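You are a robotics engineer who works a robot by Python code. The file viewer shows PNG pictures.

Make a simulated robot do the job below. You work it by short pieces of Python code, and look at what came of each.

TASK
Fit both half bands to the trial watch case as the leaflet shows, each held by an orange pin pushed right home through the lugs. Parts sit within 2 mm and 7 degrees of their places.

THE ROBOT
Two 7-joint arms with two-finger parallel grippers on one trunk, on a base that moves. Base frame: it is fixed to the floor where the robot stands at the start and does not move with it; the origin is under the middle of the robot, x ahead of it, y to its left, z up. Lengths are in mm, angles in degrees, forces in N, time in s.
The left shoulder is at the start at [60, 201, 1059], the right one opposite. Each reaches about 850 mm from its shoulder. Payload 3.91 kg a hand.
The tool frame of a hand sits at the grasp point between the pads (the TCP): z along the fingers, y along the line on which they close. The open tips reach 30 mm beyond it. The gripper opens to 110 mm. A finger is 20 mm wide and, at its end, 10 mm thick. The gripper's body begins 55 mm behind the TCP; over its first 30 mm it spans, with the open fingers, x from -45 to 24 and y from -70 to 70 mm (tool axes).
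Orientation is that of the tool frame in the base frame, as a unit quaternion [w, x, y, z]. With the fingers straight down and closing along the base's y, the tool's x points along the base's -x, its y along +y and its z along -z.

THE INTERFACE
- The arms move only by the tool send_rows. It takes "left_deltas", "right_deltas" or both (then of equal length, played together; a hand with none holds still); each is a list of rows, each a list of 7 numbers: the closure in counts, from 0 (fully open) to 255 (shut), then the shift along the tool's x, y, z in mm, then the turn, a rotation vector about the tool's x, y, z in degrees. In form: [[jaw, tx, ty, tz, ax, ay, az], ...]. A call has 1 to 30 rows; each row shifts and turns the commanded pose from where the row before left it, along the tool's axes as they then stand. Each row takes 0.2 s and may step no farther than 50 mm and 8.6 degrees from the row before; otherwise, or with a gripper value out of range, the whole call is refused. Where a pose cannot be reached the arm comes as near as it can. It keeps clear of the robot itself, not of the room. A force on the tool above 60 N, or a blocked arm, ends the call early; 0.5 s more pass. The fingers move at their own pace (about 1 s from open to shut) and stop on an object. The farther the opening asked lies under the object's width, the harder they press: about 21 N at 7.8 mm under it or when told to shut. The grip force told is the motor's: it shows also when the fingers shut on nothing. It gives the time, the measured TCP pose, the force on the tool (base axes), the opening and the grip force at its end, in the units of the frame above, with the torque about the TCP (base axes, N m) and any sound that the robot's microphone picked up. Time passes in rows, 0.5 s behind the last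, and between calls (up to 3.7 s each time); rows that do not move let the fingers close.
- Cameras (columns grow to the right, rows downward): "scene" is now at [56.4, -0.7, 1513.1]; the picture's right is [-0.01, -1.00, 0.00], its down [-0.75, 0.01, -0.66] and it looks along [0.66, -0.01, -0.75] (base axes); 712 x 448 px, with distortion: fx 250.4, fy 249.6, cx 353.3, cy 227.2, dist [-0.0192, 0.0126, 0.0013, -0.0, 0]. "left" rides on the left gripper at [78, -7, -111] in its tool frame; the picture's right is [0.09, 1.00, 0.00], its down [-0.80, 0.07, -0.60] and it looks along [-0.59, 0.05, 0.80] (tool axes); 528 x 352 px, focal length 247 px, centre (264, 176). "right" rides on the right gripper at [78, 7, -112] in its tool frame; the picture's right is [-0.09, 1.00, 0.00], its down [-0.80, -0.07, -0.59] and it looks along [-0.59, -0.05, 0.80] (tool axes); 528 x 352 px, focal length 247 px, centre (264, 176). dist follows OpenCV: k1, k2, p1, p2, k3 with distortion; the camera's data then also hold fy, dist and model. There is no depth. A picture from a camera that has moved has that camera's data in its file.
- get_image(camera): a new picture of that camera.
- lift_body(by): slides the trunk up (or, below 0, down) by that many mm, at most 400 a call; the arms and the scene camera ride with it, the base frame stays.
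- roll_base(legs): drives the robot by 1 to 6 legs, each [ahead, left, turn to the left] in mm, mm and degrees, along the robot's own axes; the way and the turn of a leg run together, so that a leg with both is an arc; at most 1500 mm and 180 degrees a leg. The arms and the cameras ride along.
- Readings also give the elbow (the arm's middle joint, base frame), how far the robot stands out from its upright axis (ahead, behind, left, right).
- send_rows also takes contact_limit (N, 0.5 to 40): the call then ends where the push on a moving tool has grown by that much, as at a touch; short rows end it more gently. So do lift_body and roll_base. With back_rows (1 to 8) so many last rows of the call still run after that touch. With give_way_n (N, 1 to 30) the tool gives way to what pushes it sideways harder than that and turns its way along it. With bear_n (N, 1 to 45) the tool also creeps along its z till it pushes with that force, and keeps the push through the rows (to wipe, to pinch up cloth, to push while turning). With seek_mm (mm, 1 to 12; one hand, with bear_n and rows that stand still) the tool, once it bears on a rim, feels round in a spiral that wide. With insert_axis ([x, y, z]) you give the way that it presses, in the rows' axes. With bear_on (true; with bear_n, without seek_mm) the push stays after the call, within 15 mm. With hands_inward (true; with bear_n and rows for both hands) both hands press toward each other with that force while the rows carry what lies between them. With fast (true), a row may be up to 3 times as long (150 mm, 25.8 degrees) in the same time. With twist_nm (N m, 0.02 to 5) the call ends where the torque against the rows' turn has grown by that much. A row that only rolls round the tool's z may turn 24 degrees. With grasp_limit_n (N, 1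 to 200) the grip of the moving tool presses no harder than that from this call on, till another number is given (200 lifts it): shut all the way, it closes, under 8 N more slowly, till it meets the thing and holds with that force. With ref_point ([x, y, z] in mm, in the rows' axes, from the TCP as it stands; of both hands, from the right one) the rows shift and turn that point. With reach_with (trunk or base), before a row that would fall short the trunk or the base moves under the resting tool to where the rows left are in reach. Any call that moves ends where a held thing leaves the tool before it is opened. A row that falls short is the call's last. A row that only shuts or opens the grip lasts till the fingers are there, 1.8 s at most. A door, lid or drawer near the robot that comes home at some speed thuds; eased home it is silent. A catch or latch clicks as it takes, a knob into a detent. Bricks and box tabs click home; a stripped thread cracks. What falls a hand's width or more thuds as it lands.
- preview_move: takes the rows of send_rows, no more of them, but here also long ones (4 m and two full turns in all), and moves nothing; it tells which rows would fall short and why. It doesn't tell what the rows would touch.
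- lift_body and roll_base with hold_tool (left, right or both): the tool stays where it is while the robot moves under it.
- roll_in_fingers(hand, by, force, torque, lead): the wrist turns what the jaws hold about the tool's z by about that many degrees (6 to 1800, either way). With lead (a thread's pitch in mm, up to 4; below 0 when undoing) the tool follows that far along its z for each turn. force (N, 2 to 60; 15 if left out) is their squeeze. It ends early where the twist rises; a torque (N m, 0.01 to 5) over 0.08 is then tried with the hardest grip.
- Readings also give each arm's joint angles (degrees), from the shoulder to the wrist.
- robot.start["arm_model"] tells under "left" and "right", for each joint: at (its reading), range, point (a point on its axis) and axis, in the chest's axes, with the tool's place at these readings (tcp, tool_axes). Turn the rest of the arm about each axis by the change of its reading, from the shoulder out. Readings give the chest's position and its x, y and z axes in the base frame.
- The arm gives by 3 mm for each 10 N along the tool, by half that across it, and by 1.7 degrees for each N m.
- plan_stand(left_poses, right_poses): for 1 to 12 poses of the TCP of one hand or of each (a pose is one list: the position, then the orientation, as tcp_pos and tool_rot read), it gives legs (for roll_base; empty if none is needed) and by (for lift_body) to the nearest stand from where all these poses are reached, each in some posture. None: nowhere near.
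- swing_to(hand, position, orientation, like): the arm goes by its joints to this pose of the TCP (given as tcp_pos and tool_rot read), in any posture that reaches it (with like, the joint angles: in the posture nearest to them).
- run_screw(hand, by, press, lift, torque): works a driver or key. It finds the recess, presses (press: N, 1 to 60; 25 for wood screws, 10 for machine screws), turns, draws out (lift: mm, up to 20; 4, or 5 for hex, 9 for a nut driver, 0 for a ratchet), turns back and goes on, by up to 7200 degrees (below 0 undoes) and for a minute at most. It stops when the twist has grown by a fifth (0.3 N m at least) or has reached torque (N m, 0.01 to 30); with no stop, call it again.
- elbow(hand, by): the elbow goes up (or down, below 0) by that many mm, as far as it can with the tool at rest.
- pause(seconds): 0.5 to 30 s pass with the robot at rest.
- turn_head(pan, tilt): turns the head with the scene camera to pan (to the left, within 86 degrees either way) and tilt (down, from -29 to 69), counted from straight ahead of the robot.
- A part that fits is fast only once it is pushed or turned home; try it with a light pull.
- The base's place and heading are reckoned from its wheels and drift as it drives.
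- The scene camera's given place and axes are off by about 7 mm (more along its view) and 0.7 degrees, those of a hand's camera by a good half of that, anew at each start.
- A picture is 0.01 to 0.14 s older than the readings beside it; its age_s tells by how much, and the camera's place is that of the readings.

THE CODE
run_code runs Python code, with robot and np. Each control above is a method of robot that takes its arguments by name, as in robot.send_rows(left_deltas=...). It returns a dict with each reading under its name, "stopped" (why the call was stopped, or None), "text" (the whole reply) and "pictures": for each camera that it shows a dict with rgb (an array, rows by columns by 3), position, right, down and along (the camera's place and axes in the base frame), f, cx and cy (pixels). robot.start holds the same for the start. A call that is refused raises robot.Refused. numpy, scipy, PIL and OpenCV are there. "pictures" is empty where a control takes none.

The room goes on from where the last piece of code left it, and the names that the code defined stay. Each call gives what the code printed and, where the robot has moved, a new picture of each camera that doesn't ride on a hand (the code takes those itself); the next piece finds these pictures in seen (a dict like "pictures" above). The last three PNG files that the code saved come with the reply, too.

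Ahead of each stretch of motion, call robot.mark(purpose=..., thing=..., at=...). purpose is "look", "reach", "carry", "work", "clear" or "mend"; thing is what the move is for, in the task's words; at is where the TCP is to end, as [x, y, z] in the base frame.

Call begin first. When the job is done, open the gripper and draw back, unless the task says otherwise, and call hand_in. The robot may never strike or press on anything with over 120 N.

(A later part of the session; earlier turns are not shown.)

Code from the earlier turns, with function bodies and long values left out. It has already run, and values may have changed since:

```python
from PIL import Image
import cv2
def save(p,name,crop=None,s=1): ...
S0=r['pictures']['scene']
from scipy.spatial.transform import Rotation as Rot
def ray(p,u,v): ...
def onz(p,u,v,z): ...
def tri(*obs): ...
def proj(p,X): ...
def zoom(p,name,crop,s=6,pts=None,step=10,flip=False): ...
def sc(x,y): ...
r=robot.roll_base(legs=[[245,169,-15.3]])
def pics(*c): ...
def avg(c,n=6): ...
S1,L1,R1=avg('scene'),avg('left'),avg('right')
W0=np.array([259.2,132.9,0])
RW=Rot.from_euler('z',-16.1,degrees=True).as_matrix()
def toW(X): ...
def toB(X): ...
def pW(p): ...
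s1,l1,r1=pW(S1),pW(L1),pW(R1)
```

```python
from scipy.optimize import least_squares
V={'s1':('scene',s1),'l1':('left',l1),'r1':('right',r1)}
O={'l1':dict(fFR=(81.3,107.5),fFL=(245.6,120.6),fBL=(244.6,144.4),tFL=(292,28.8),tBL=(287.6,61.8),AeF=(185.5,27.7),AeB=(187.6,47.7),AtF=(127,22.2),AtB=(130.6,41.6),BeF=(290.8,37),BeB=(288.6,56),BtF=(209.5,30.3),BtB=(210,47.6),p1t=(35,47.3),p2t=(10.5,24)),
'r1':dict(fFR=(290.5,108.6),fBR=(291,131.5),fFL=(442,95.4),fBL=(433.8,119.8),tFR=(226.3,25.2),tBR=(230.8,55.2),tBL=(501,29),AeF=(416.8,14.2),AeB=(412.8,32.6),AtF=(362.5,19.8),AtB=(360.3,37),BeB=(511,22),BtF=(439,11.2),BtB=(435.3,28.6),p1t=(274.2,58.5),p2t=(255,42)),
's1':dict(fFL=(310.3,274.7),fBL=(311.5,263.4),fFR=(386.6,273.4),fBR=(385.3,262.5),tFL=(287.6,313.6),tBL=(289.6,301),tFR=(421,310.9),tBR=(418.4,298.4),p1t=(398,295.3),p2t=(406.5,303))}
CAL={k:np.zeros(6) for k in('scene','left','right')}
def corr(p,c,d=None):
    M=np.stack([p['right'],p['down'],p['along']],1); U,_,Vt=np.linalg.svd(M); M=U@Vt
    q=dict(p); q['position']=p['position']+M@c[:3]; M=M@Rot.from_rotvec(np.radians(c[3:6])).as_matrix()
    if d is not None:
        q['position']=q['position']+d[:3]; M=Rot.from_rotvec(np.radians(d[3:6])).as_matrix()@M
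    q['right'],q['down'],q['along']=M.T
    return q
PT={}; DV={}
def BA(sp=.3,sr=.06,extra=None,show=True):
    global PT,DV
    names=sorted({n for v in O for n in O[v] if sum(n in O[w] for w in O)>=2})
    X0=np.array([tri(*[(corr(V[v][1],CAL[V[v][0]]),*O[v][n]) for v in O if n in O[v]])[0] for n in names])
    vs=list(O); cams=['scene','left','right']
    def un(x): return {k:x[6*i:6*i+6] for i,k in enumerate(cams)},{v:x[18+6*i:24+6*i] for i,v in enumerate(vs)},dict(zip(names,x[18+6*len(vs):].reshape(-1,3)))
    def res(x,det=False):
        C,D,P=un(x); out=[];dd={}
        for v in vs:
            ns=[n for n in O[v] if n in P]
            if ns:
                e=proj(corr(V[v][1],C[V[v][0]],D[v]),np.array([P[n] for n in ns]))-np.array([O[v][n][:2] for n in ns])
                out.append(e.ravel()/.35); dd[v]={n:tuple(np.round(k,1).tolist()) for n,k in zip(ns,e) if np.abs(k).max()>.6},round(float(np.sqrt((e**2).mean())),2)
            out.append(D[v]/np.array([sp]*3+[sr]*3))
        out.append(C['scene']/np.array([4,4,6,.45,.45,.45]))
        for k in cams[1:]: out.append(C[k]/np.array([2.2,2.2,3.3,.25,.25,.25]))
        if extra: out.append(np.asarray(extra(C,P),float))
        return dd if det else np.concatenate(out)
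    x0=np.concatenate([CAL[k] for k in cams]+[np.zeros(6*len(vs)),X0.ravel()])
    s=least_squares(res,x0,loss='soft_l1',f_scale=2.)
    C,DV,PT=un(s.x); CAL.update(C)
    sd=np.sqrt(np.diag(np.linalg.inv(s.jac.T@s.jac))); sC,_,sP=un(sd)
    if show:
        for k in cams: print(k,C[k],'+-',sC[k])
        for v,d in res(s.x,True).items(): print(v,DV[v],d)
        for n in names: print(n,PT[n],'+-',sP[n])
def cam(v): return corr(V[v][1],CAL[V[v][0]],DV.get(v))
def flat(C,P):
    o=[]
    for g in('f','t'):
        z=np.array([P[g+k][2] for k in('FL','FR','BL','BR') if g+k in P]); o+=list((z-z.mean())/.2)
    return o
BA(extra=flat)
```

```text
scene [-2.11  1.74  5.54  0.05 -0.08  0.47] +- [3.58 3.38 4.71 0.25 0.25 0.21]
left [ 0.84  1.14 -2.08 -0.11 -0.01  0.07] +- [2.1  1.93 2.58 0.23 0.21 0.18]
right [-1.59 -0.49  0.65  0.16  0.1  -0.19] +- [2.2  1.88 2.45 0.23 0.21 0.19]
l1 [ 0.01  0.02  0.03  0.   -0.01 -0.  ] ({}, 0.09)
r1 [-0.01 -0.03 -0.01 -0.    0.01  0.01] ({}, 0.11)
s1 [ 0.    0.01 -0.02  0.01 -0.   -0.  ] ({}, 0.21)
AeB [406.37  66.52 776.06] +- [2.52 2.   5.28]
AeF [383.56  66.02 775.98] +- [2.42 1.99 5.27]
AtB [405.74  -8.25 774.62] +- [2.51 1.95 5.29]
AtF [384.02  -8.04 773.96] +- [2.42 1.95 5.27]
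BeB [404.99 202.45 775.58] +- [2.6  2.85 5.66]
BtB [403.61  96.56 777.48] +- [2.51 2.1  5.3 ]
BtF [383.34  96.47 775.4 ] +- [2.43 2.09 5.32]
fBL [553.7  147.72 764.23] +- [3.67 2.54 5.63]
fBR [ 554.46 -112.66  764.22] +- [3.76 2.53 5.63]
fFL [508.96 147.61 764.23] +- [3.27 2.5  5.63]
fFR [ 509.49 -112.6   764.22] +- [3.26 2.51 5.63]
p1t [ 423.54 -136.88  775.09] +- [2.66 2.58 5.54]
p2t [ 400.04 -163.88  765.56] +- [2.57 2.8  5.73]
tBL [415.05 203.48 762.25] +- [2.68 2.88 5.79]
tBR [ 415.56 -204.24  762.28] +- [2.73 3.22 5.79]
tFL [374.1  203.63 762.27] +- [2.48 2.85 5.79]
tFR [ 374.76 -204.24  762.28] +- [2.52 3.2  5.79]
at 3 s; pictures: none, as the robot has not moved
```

```python
l,r_,s=cam('l1'),cam('r1'),cam('s1')
print('lug FL tip',tri((l,188.8,130.7),(r_,398,112.2)))
print('lug BL tip',tri((l,190,145.6),(r_,394.5,126.8)))
print('lug FR tip',tri((l,146.6,127.6),(r_,359,115.7)))
print('guide FR',tri((l,111,122.6),(r_,325.5,116.6)),'guide BR',tri((l,117,138.5),(r_,324.5,131)))
print('guide FL',tri((l,225,131.3),(r_,430.5,108)),'guide BL',tri((l,225,146.8),(r_,424.5,124)))
print('beam R',tri((l,85,122.5),(r_,298.5,120.6)),'beam L',tri((l,234.5,134),(r_,437,109)))
print('leaflet',tri((l,527-(220+108/4.5),351-(125+228/4.5)),(r_,527-(40+135/5.5),351-(125+440/5.5))),tri((l,527-(220+1108/4.5),351-(125+221/4.5)),(r_,527-(40+1298/5.5),351-(125+266/5.5))))
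s0=corr(pW(S0),CAL['scene'])
print('leaflet top R',tri((s,275+922/7-.5,150+50/7-.5),(s0,*sc(780,125))))
print('leaflet top L',[onz(s0,*sc(148,74),z) for z in (1000,1030,1060)])
def Rq(q): return Rot.from_quat([q[1],q[2],q[3],q[0]]).as_matrix()
def Rdown(yaw,pitch=0,roll=0):
    # yaw 0: camera on the robot's side, looking ahead; pitch>0 tips the fingers away from the camera side
    return Rot.from_euler('z',yaw,degrees=True).as_matrix()@Rot.from_euler('y',-pitch,degrees=True).as_matrix()@Rot.from_euler('x',roll,degrees=True).as_matrix()@np.diag([-1.,1,-1])
LAST=r
def pose(h,rr=None):
    rr=rr or LAST; return toW(rr[h+'_tcp_pos']),RW.T@Rq(rr[h+'_tool_rot'])
def ypr(R):
    a=Rot.from_matrix(R@np.diag([-1.,1,-1])).as_euler('ZYX',degrees=True); return np.array([a[0],-a[1],a[2]])
for h in('left','right'): p,R=pose(h); print(h,p,ypr(R))
print(r['left_tcp_pos'],r['left_tool_rot'],[repr(float(x)) for x in L1['position']],[repr(float(x)) for x in L1['right']])
print(robot.get_image(camera='left')['text'])
```

```text
lug FL tip (array([518.94,  62.44, 796.17]), [0.13, 0.13])
lug BL tip (array([544.82,  62.1 , 796.94]), [0.14, 0.14])
lug FR tip (array([519.32,  -1.2 , 796.32]), [0.29, 0.29])
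guide FR (array([518.  , -55.89, 791.72]), [0.38, 0.38]) guide BR (array([546.27, -55.47, 789.3 ]), [0.16, 0.16])
guide FL (array([518.21, 117.26, 790.82]), [0.42, 0.42]) guide BL (array([547.43, 116.83, 789.04]), [0.63, 0.63])
beam R (array([ 524.82, -100.71,  784.36]), [0.18, 0.18]) beam L (array([523.38, 131.76, 786.44]), [0.05, 0.05])
leaflet (array([616.96, 223.87, 760.71]), [0.05, 0.05]) (array([ 655.49, -200.65,  763.8 ]), [0.57, 0.57])
leaflet top R (array([ 791.55, -181.91, 1039.12]), [0.13, 0.13])
leaflet top L [array([ 831.11,  270.47, 1000.  ]), array([ 772.79,  243.74, 1030.  ]), array([ 714.47,  217.02, 1060.  ])]
left [ 416.87  169.04 1031.  ] [ 0.   -0.13  0.1 ]
right [ 422.34 -150.27 1077.9 ] [-0.11 -0.11 -0.02]
[706.6, 179.7, 1031.0] [-0.001, 0.14, 0.99, 0.001] ['630.1', '194.4', '1140.8'] ['0.1924', '0.9813', '0.0003']
taken
at 3 s; pictures: none, as the robot has not moved
```

```python
from scipy.spatial.transform import Slerp
def cnt(w): return float(np.clip(round((110-w)/110*255),0,255))
JAW={'left':0.,'right':0.}
CMD={h:pose(h) for h in('left','right')}
def path_rows(h,poses,jaws,start=None):
    p,R=start or CMD[h]; rows=[]
    for (q,Q),j in zip(poses,jaws):
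        rows.append([float(j)]+[float(x) for x in R.T@(q-p)]+[float(x) for x in np.degrees(Rot.from_matrix(R.T@Q).as_rotvec())]); p,R=q,Q
    return rows
def line(h,q,Q,n=None,w=None,step=35,astep=7,start=None):
    p,R=start or CMD[h]; q=np.asarray(q,float)
    ang=np.degrees(Rot.from_matrix(R.T@Q).magnitude())
    n=n or max(1,int(np.ceil(max(np.linalg.norm(q-p)/step,ang/astep))))
    sl=Slerp([0,1],Rot.from_matrix([R,Q])); ts=np.arange(1,n+1)/n
    j1=JAW[h] if w is None else cnt(w)
    return [(p+(q-p)*t,sl(t).as_matrix()) for t in ts],[j1]*n
def brief(r,hs):
    print('t',r.get('time_s'),'stopped:',r['stopped'])
    for h in hs:
        p,R=pose(h,r); print(h,'pos',p,'ypr',ypr(R),'| cmd',CMD[h][0],ypr(CMD[h][1]),'| F',np.array(r[h+'_contact_force'])@RW,'T',np.array(r[h+'_torque'])@RW,'open',r[h+'_opening'],'grip',r[h+'_gripper_force'])
    known=set(robot.start.keys())
    for ln in r['text'].split('\n'):
        if ln.split(':')[0] not in known: print('  >',ln)
    print('chest',r['chest position'],r['robot x, y, heading'])
def go(plans,preview=False,**kw):
    global LAST
    a={h+'_deltas':path_rows(h,*pl) for h,pl in plans.items()}
    if preview: print(robot.preview_move(**a)['text']); return
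    r=robot.send_rows(**a,**kw); LAST=r
    for h,pl in plans.items():
        JAW[h]=pl[1][-1]; CMD[h]=pl[0][-1] if not r['stopped'] else pose(h,r)
    brief(r,plans); return r
CAMT={'left':(np.array([78,-7,-111.]),np.array([[.087,.996,0],[-.801,.07,-.595],[-.592,.052,.804]])),'right':(np.array([78,7,-112.]),np.array([[-.087,.996,0],[-.801,-.07,-.595],[-.592,-.052,.804]]))}
def see(h,p,R,w,X):
    c,M=CAMT[h]; x=R.T@(np.asarray(X,float)-p); d=M@(x-c); uv=np.array([264,176])+247*d[:2]/d[2]
    S=c+np.linspace(0,1,400)[:,None]*(x-c)
    fin=((abs(S[:,0])<11)&(abs(S[:,1])>w/2)&(abs(S[:,1])<w/2+np.where(S[:,2]>0,10,16))&(S[:,2]<30)&(S[:,2]>-55)).any()
    return uv.round(0).tolist(),round(d[2]/247,2),'finger' if fin else 'body' if uv[1]>213 else 'out' if min(uv)<0 or uv[0]>527 else 'ok'
T=dict(holeL=(517,58,791),holeR=(517,3,791),Ae=(395,66,775),At=(395,-8,775),p1=(385,-137,775),p2=(402,-205,766))
for p,y,w in [((415,-60,960),-35,44),((420,-40,930),-45,44),((395,30,850),-90,44)]:
    print(p,y,{k:see('right',np.array(p),Rdown(y),w,X) for k,X in T.items()})
go({'right':line('right',(415,-60,950),Rdown(-38),n=6,w=44),'left':line('left',(405,225,990),Rdown(-45),n=6,w=44)},preview=True)
pl=[(np.array(p,float),Rdown(y)) for p,y in [((395,30,850),-90),((395,30,796),-90),((430,50,880),0),((532,88,850),90),((532,88,812),90),((385,-137,850),0),((385,-137,797),0),((500,58,812),0),((402,-205,792),90)]]
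go({'right':(pl,[0]*len(pl))},preview=True)
```

```text
(415, -60, 960) -35 {'holeL': ([404.0, 84.0], np.float64(1.11), 'ok'), 'holeR': ([359.0, 114.0], np.float64(1.19), 'ok'), 'Ae': ([354.0, -31.0], np.float64(0.92), 'out'), 'At': ([290.0, 29.0], np.float64(1.04), 'ok'), 'p1': ([200.0, 100.0], np.float64(1.22), 'ok'), 'p2': ([178.0, 138.0], np.float64(1.38), 'ok')}
(420, -40, 930) -45 {'holeL': ([405.0, 77.0], np.float64(0.97), 'ok'), 'holeR': ([359.0, 118.0], np.float64(1.08), 'ok'), 'Ae': ([323.0, -35.0], np.float64(0.82), 'out'), 'At': ([265.0, 42.0], np.float64(0.96), 'ok'), 'p1': ([188.0, 130.0], np.float64(1.18), 'ok'), 'p2': ([176.0, 169.0], np.float64(1.36), 'ok')}
(395, 30, 850) -90 {'holeL': ([446.0, 69.0], np.float64(0.65), 'ok'), 'holeR': ([422.0, 143.0], np.float64(0.78), 'ok'), 'Ae': ([259.0, 67.0], np.float64(0.71), 'ok'), 'At': ([268.0, 156.0], np.float64(0.89), 'ok'), 'p1': ([268.0, 248.0], np.float64(1.2), 'body'), 'p2': ([284.0, 273.0], np.float64(1.39), 'body')}
every row is in reach
every row is in reach
at 3 s; pictures: scene
```

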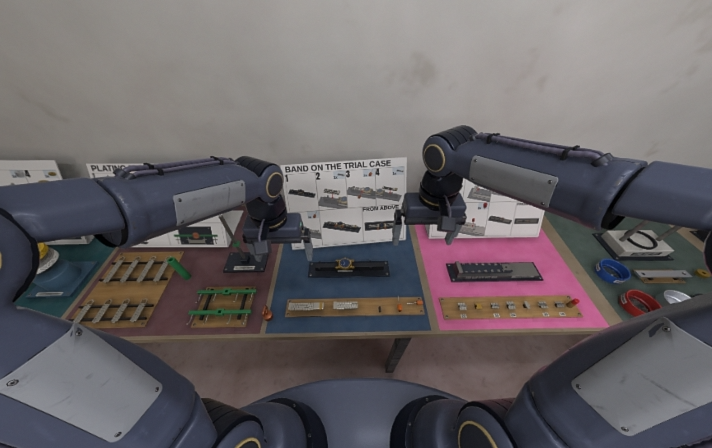

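```python
def mark(pu,th,at): robot.mark(purpose=pu,thing=th,at=[round(float(x),1) for x in toB(at)])
RAW={}
def shot(name,c,n=6):
    p=avg(c,n); q=pW(p)
    if c!='scene': q['tool']=pose(c)
    V[name]=(c,q); return q
mark('reach','short half band',(395,30,850))
go({'right':line('right',(408,-55,945),Rdown(-45),n=6,w=44),'left':line('left',(402,235,995),Rdown(-45),n=6,w=44)})
r2=shot('r2','right'); l2=shot('l2','left')
save(r2,'a.png',s=2.5); save(l2,'b.png',s=2.5)
```

```text
t 4.8 stopped: None
right pos [409.44 -54.39 945.1 ] ypr [-45.08   0.22  -0.14] | cmd [408. -55. 945.] [-45.  -0.   0.] | F [-1.26  0.05  0.  ] T [-0.   -0.03  0.03] open 43.8 grip 0.0
left pos [400.29 236.59 995.4 ] ypr [-45.08   0.37  -0.18] | cmd [402. 235. 995.] [-45.  -0.   0.] | F [-0.87  0.48 -0.4 ] T [ 0.02 -0.01  0.02] open 44.2 grip 0.0
  > left joints allow a turn about the tool's z of: [150.0, -210.0]
  > right joints allow a turn about the tool's z of: [160.0, -290.0]
chest [264.8, 132.2, 1057.5] [259.1, 132.9, -16.1]
at 5 s; pictures: scene, a.png, b.png
```

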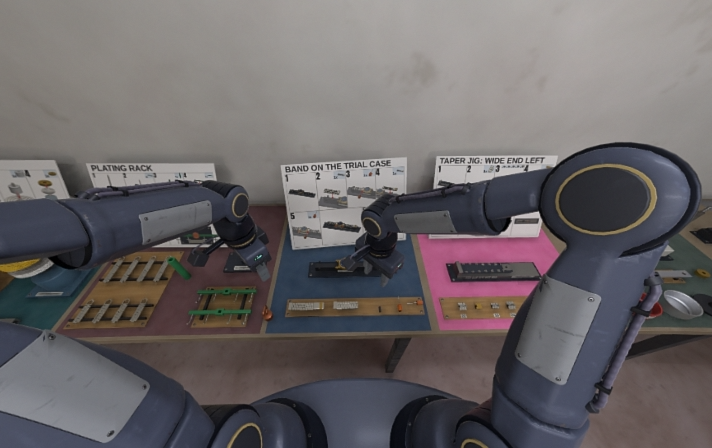

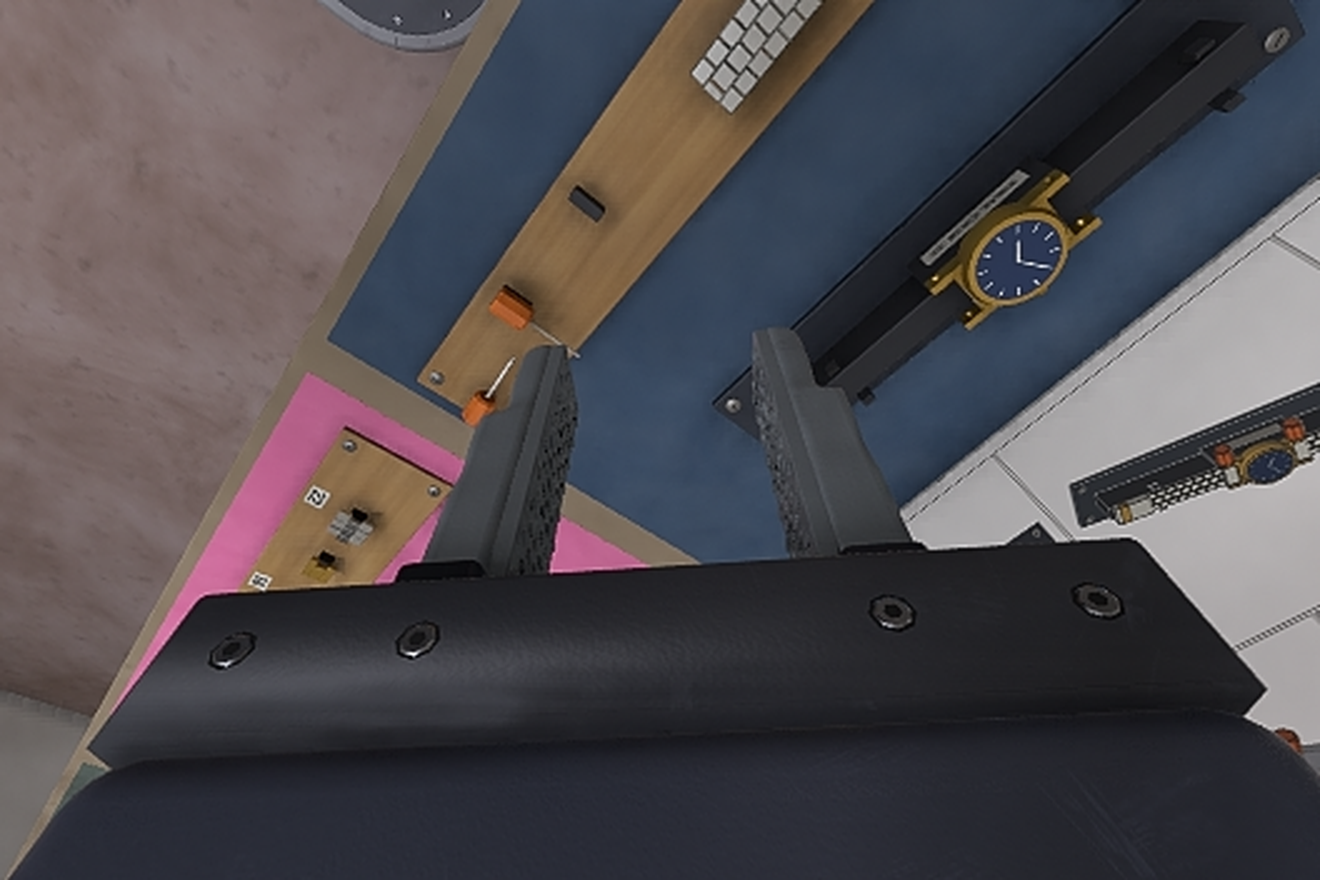

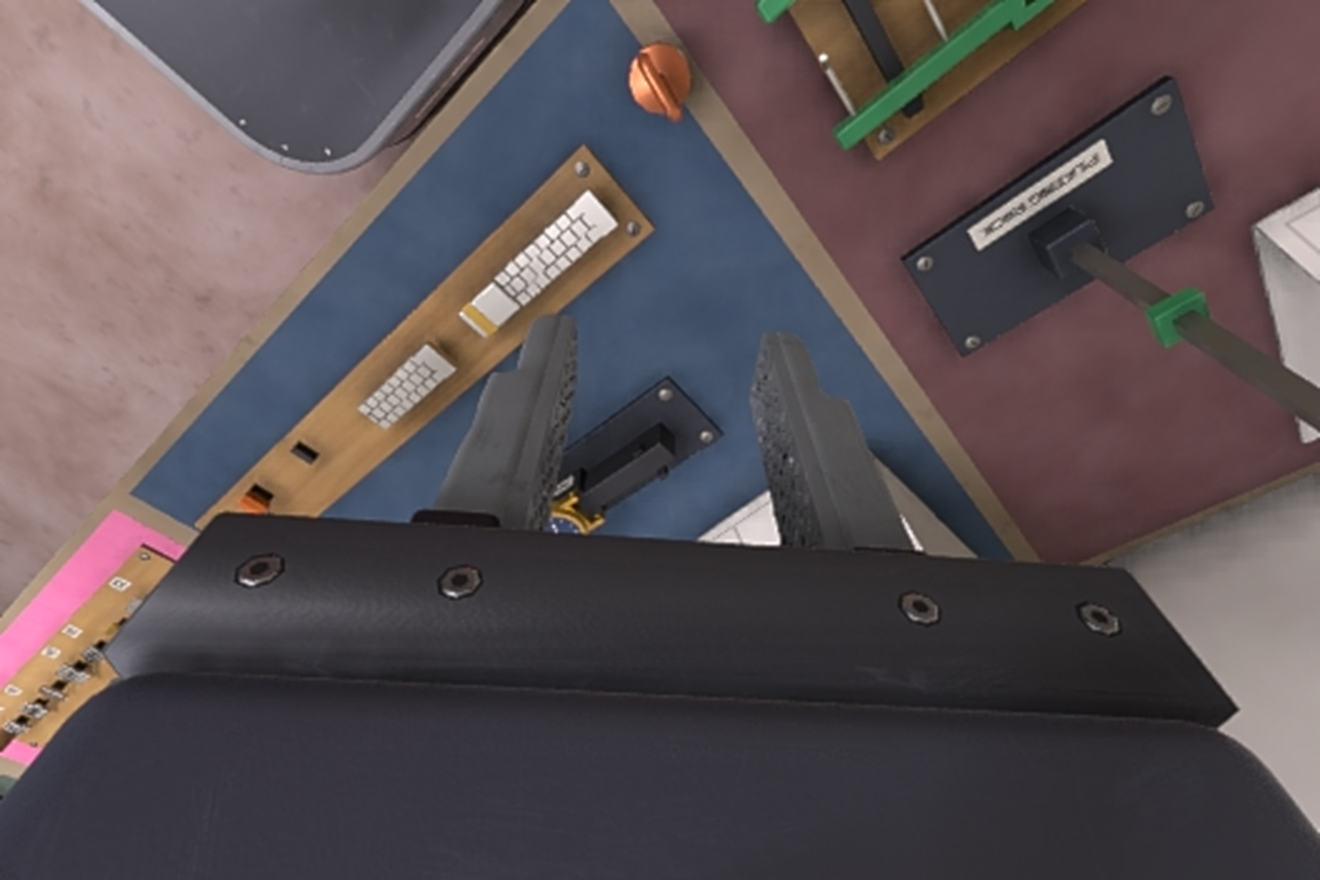

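```python
go({'right':line('right',(394,30,842),Rdown(-90),n=6),'left':line('left',(396,240,965),Rdown(-90),n=6)})
r3=shot('r3','right'); l3=shot('l3','left')
save(r3,'a.png',s=2.5); save(l3,'b.png',s=2.5)
zoom(r2,'c.png',(355,55,455,140),12)
```

```text
t 6.5 stopped: None
right pos [391.95  28.2  841.3 ] ypr [-90.16  -0.14  -0.18] | cmd [394.  30. 842.] [-90.  -0.   0.] | F [ 0.66  0.61 -0.7 ] T [ 0.02 -0.   -0.03] open 43.8 grip 0.0
left pos [395.39 240.58 965.7 ] ypr [-90.32   0.34  -0.11] | cmd [396. 240. 965.] [-90.  -0.   0.] | F [ 0.45 -0.49  0.7 ] T [ 0.02 -0.02  0.  ] open 44.2 grip 0.1
  > left joints allow a turn about the tool's z of: [110.0, -310.0]
  > right joints allow a turn about the tool's z of: [100.0, -350.0]
chest [264.1, 133.2, 1057.0] [259.0, 132.9, -16.1]
at 7 s; pictures: scene, a.png, b.png, c.png
```

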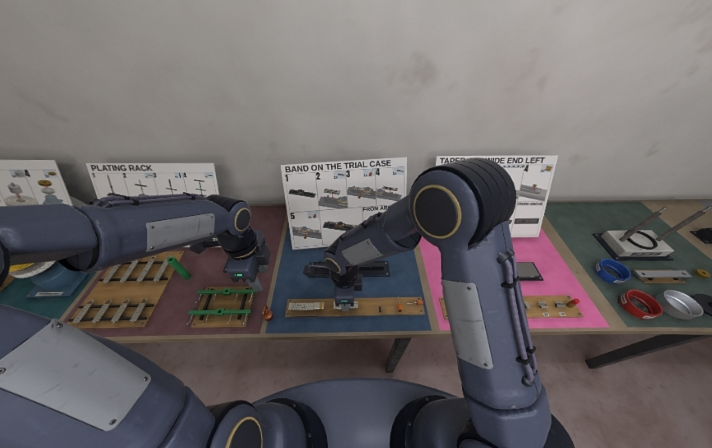

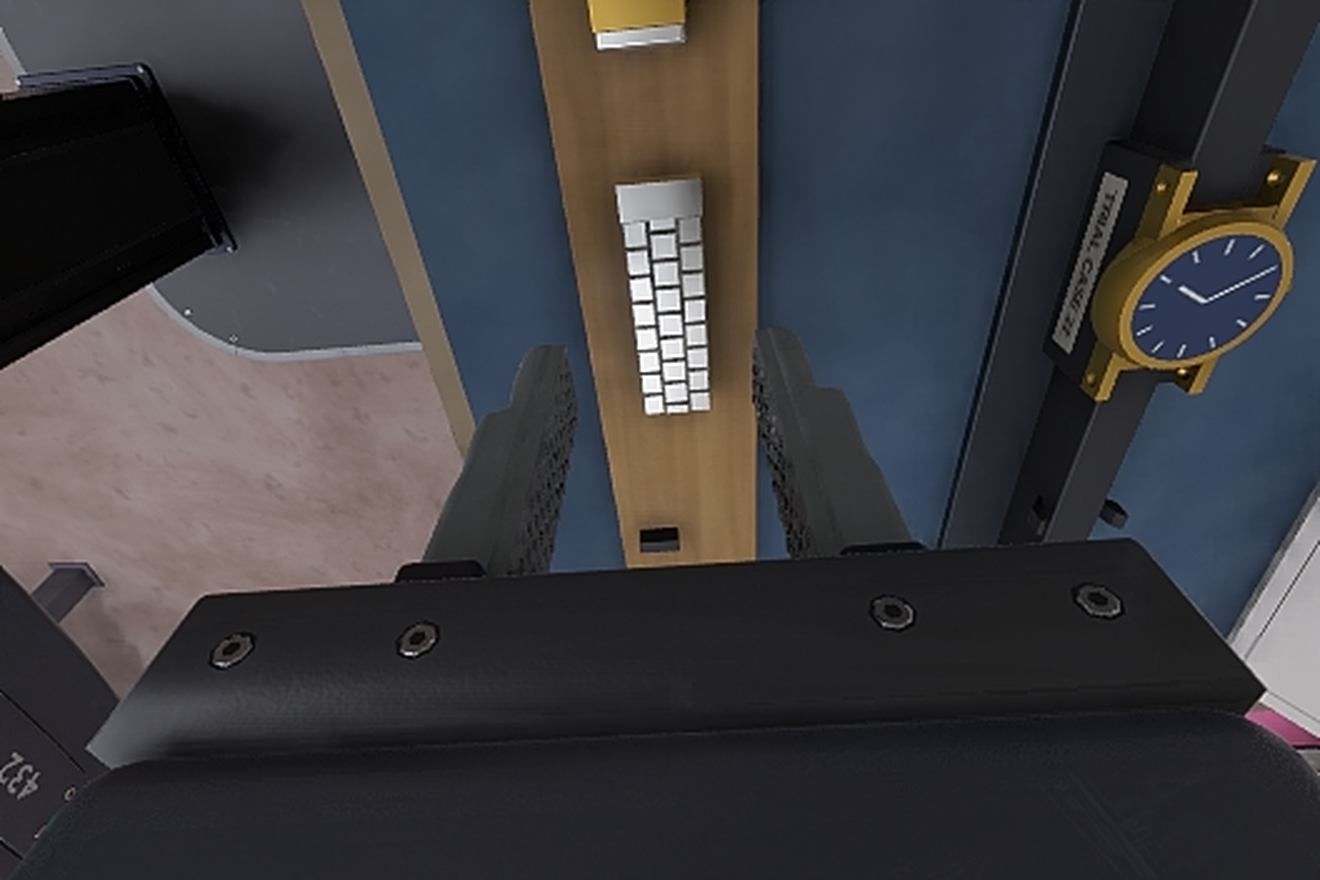

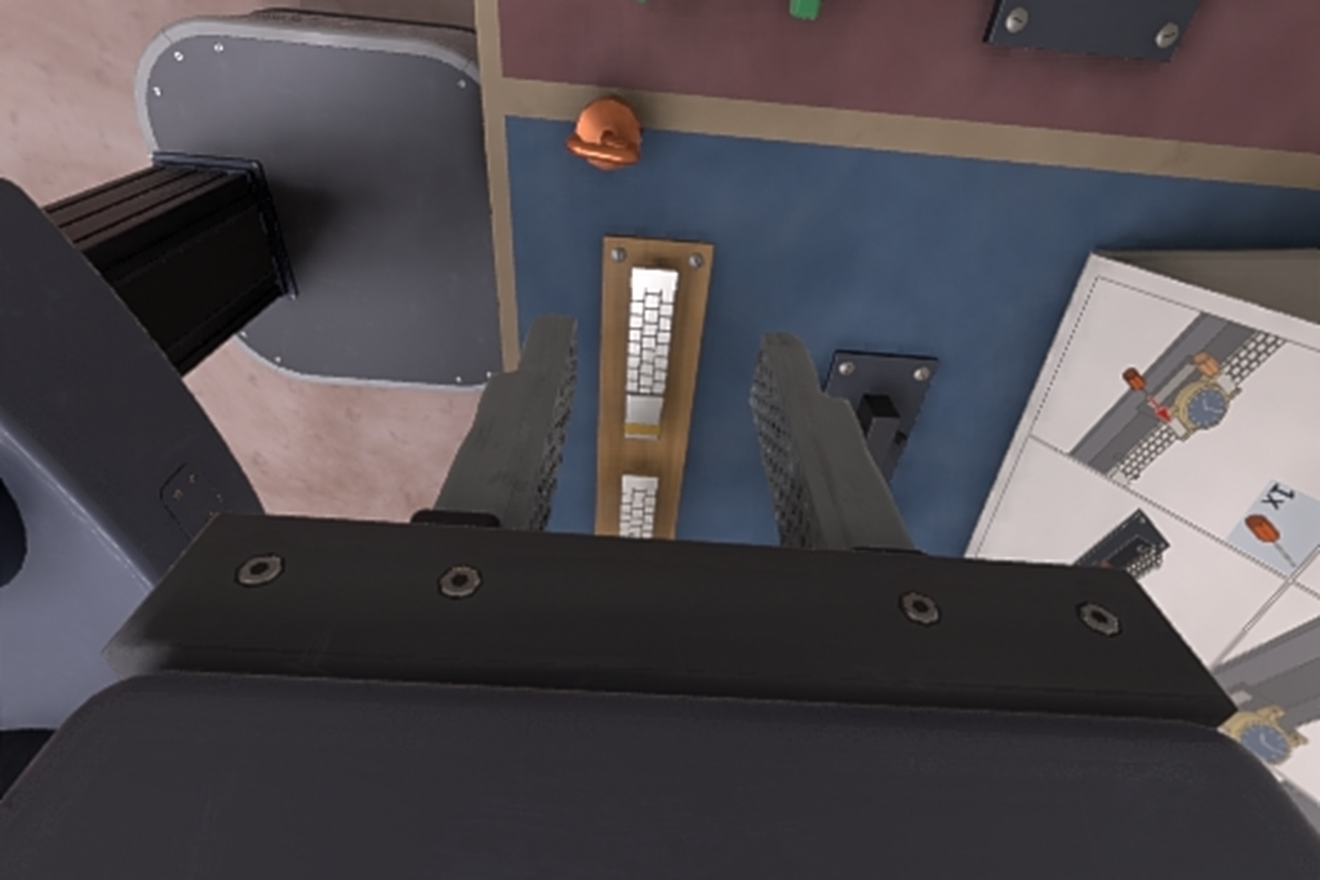

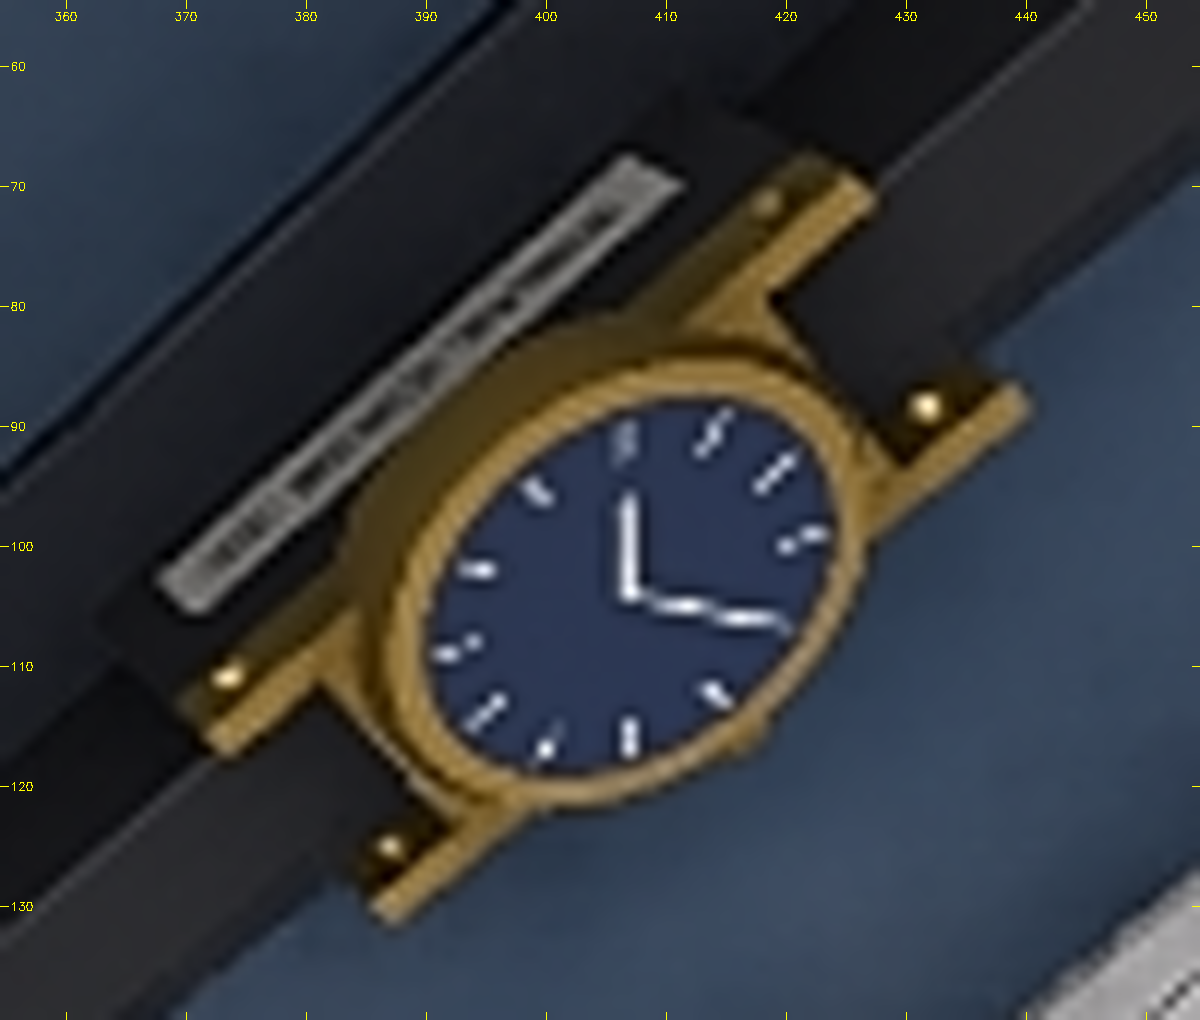

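```python
def gam(p,g=.7): return (255*(p['f32']/255)**g).astype(np.uint8)
zoom(gam(r3),'a.png',(415,50,528,165),10,step=5)
zoom(r3,'b.png',(225,0,305,175),7,step=5)
def patches(v,names,name,h=10,s=13,P=None,g=.75):
    p=cam(v); ims=[]
    for n in names:
        u,w=proj(p,(P or PT)[n])[0]; x0,y0=int(round(u))-h,int(round(w))-h
        im=cv2.copyMakeBorder(gam(p,g),40,40,40,40,0)[y0+40:y0+41+2*h,x0+40:x0+41+2*h]
        a=cv2.resize(im,None,fx=s,fy=s,interpolation=cv2.INTER_CUBIC)
        cv2.drawMarker(a,(int((u-x0+.5)*s),int((w-y0+.5)*s)),(0,255,0),cv2.MARKER_CROSS,9,1)
        cv2.putText(a,f'{v} {n} {u:.1f},{w:.1f}',(3,14),0,.5,(255,255,0),1); ims.append(a)
    return ims
def sheet(ims,name,c=5):
    while len(ims)%c: ims.append(np.zeros_like(ims[0]))
    Image.fromarray(np.vstack([np.hstack(ims[i:i+c]) for i in range(0,len(ims),c)])).save(name)
sheet(patches('r2',['fFR','fBL','tFR','AtF','AtB','p1t','p2t'],'')+patches('l2',['fFL','fBL','tFL','tBL','BeF','BeB','AeF','AeB'],'')+patches('l3',['fFL','fBL','tFL','tBL','BeF'],''),'c.png')
```

```text
Traceback (most recent call last):
  File "code12", line 17, in <module>
    sheet(patches('r2',['fFR','fBL','tFR','AtF','AtB','p1t','p2t'],'')+patches('l2',['fFL','fBL','tFL','tBL','BeF','BeB','AeF','AeB'],'')+patches('l3',['fFL','fBL','tFL','tBL','BeF'],''),'c.png')
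                                                                       ~~~~~~~^^^^^^^^^^^^^^^^^^^^^^^^^^^^^^^^^^^^^^^^^^^^^^^^^^^^^^^^^^^
  File "code12", line 8, in patches
    u,w=proj(p,(P or PT)[n])[0]; x0,y0=int(round(u))-h,int(round(w))-h
               ~~~~~~~~~^^^
KeyError: 'BeF'
at 7 s; pictures: a.png, b.png
```

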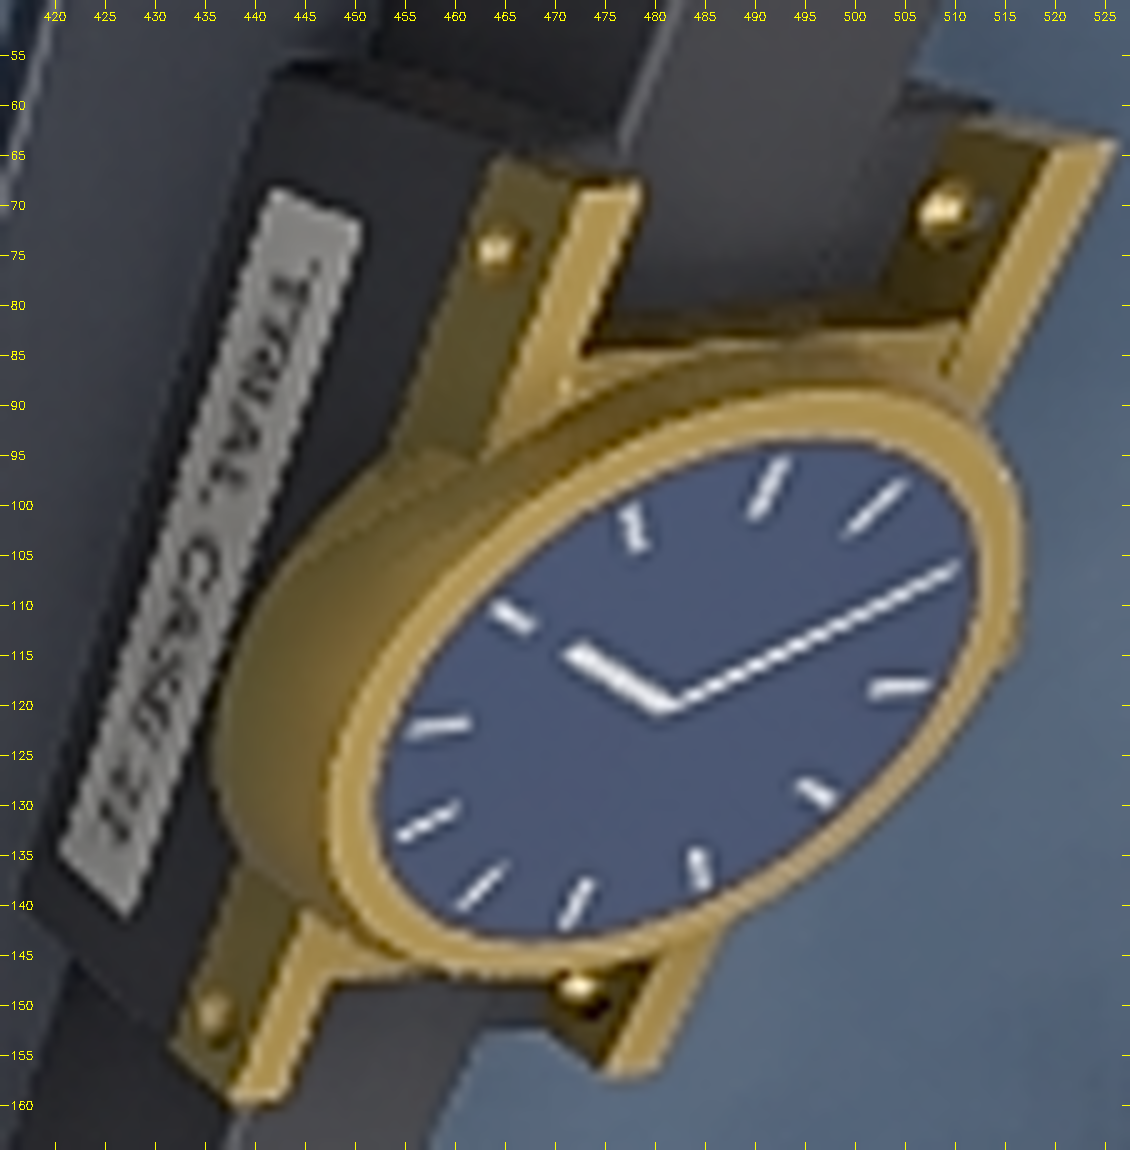

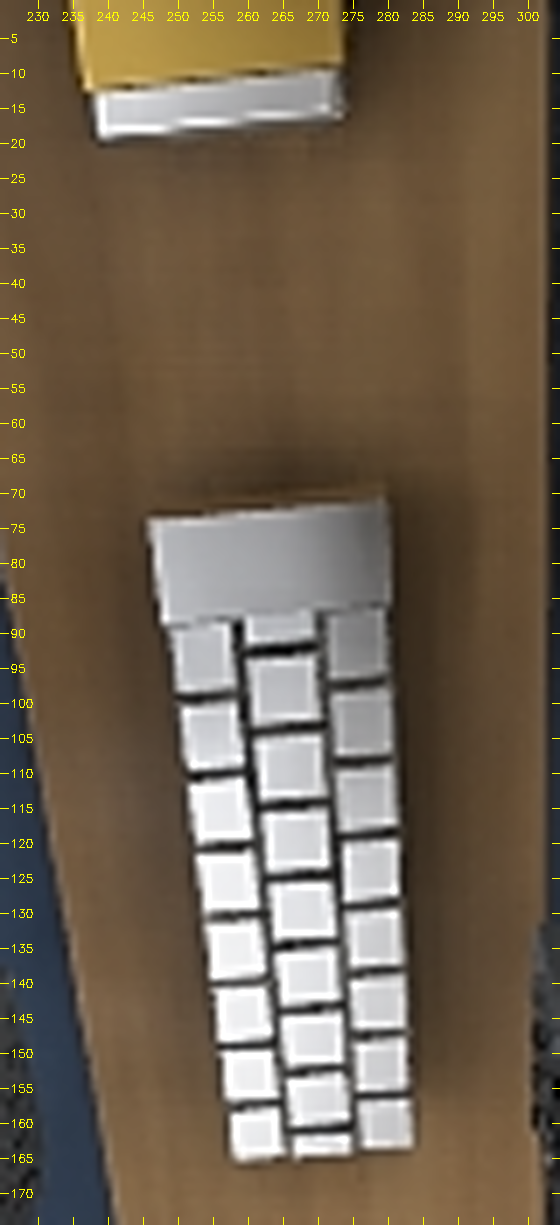

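```python
PT['BeF']=onz(cam('l1'),290.8,37,775.8)
sheet(patches('r2',['fFR','fBL','tFR','AtF','AtB','p1t','p2t'],'')+patches('l2',['fFL','fBL','tFL','tBL','BeF','BeB','AeF','AeB'],'')+patches('l3',['fFL','fBL','tFL','tBL','BeF'],''),'c.png')
zoom(gam(r1),'a.png',(345,95,410,140),18,step=5)
zoom(gam(r2),'b.png',(165,65,255,180),10,step=5)
```

```text
at 7 s; pictures: c.png, a.png, b.png
```

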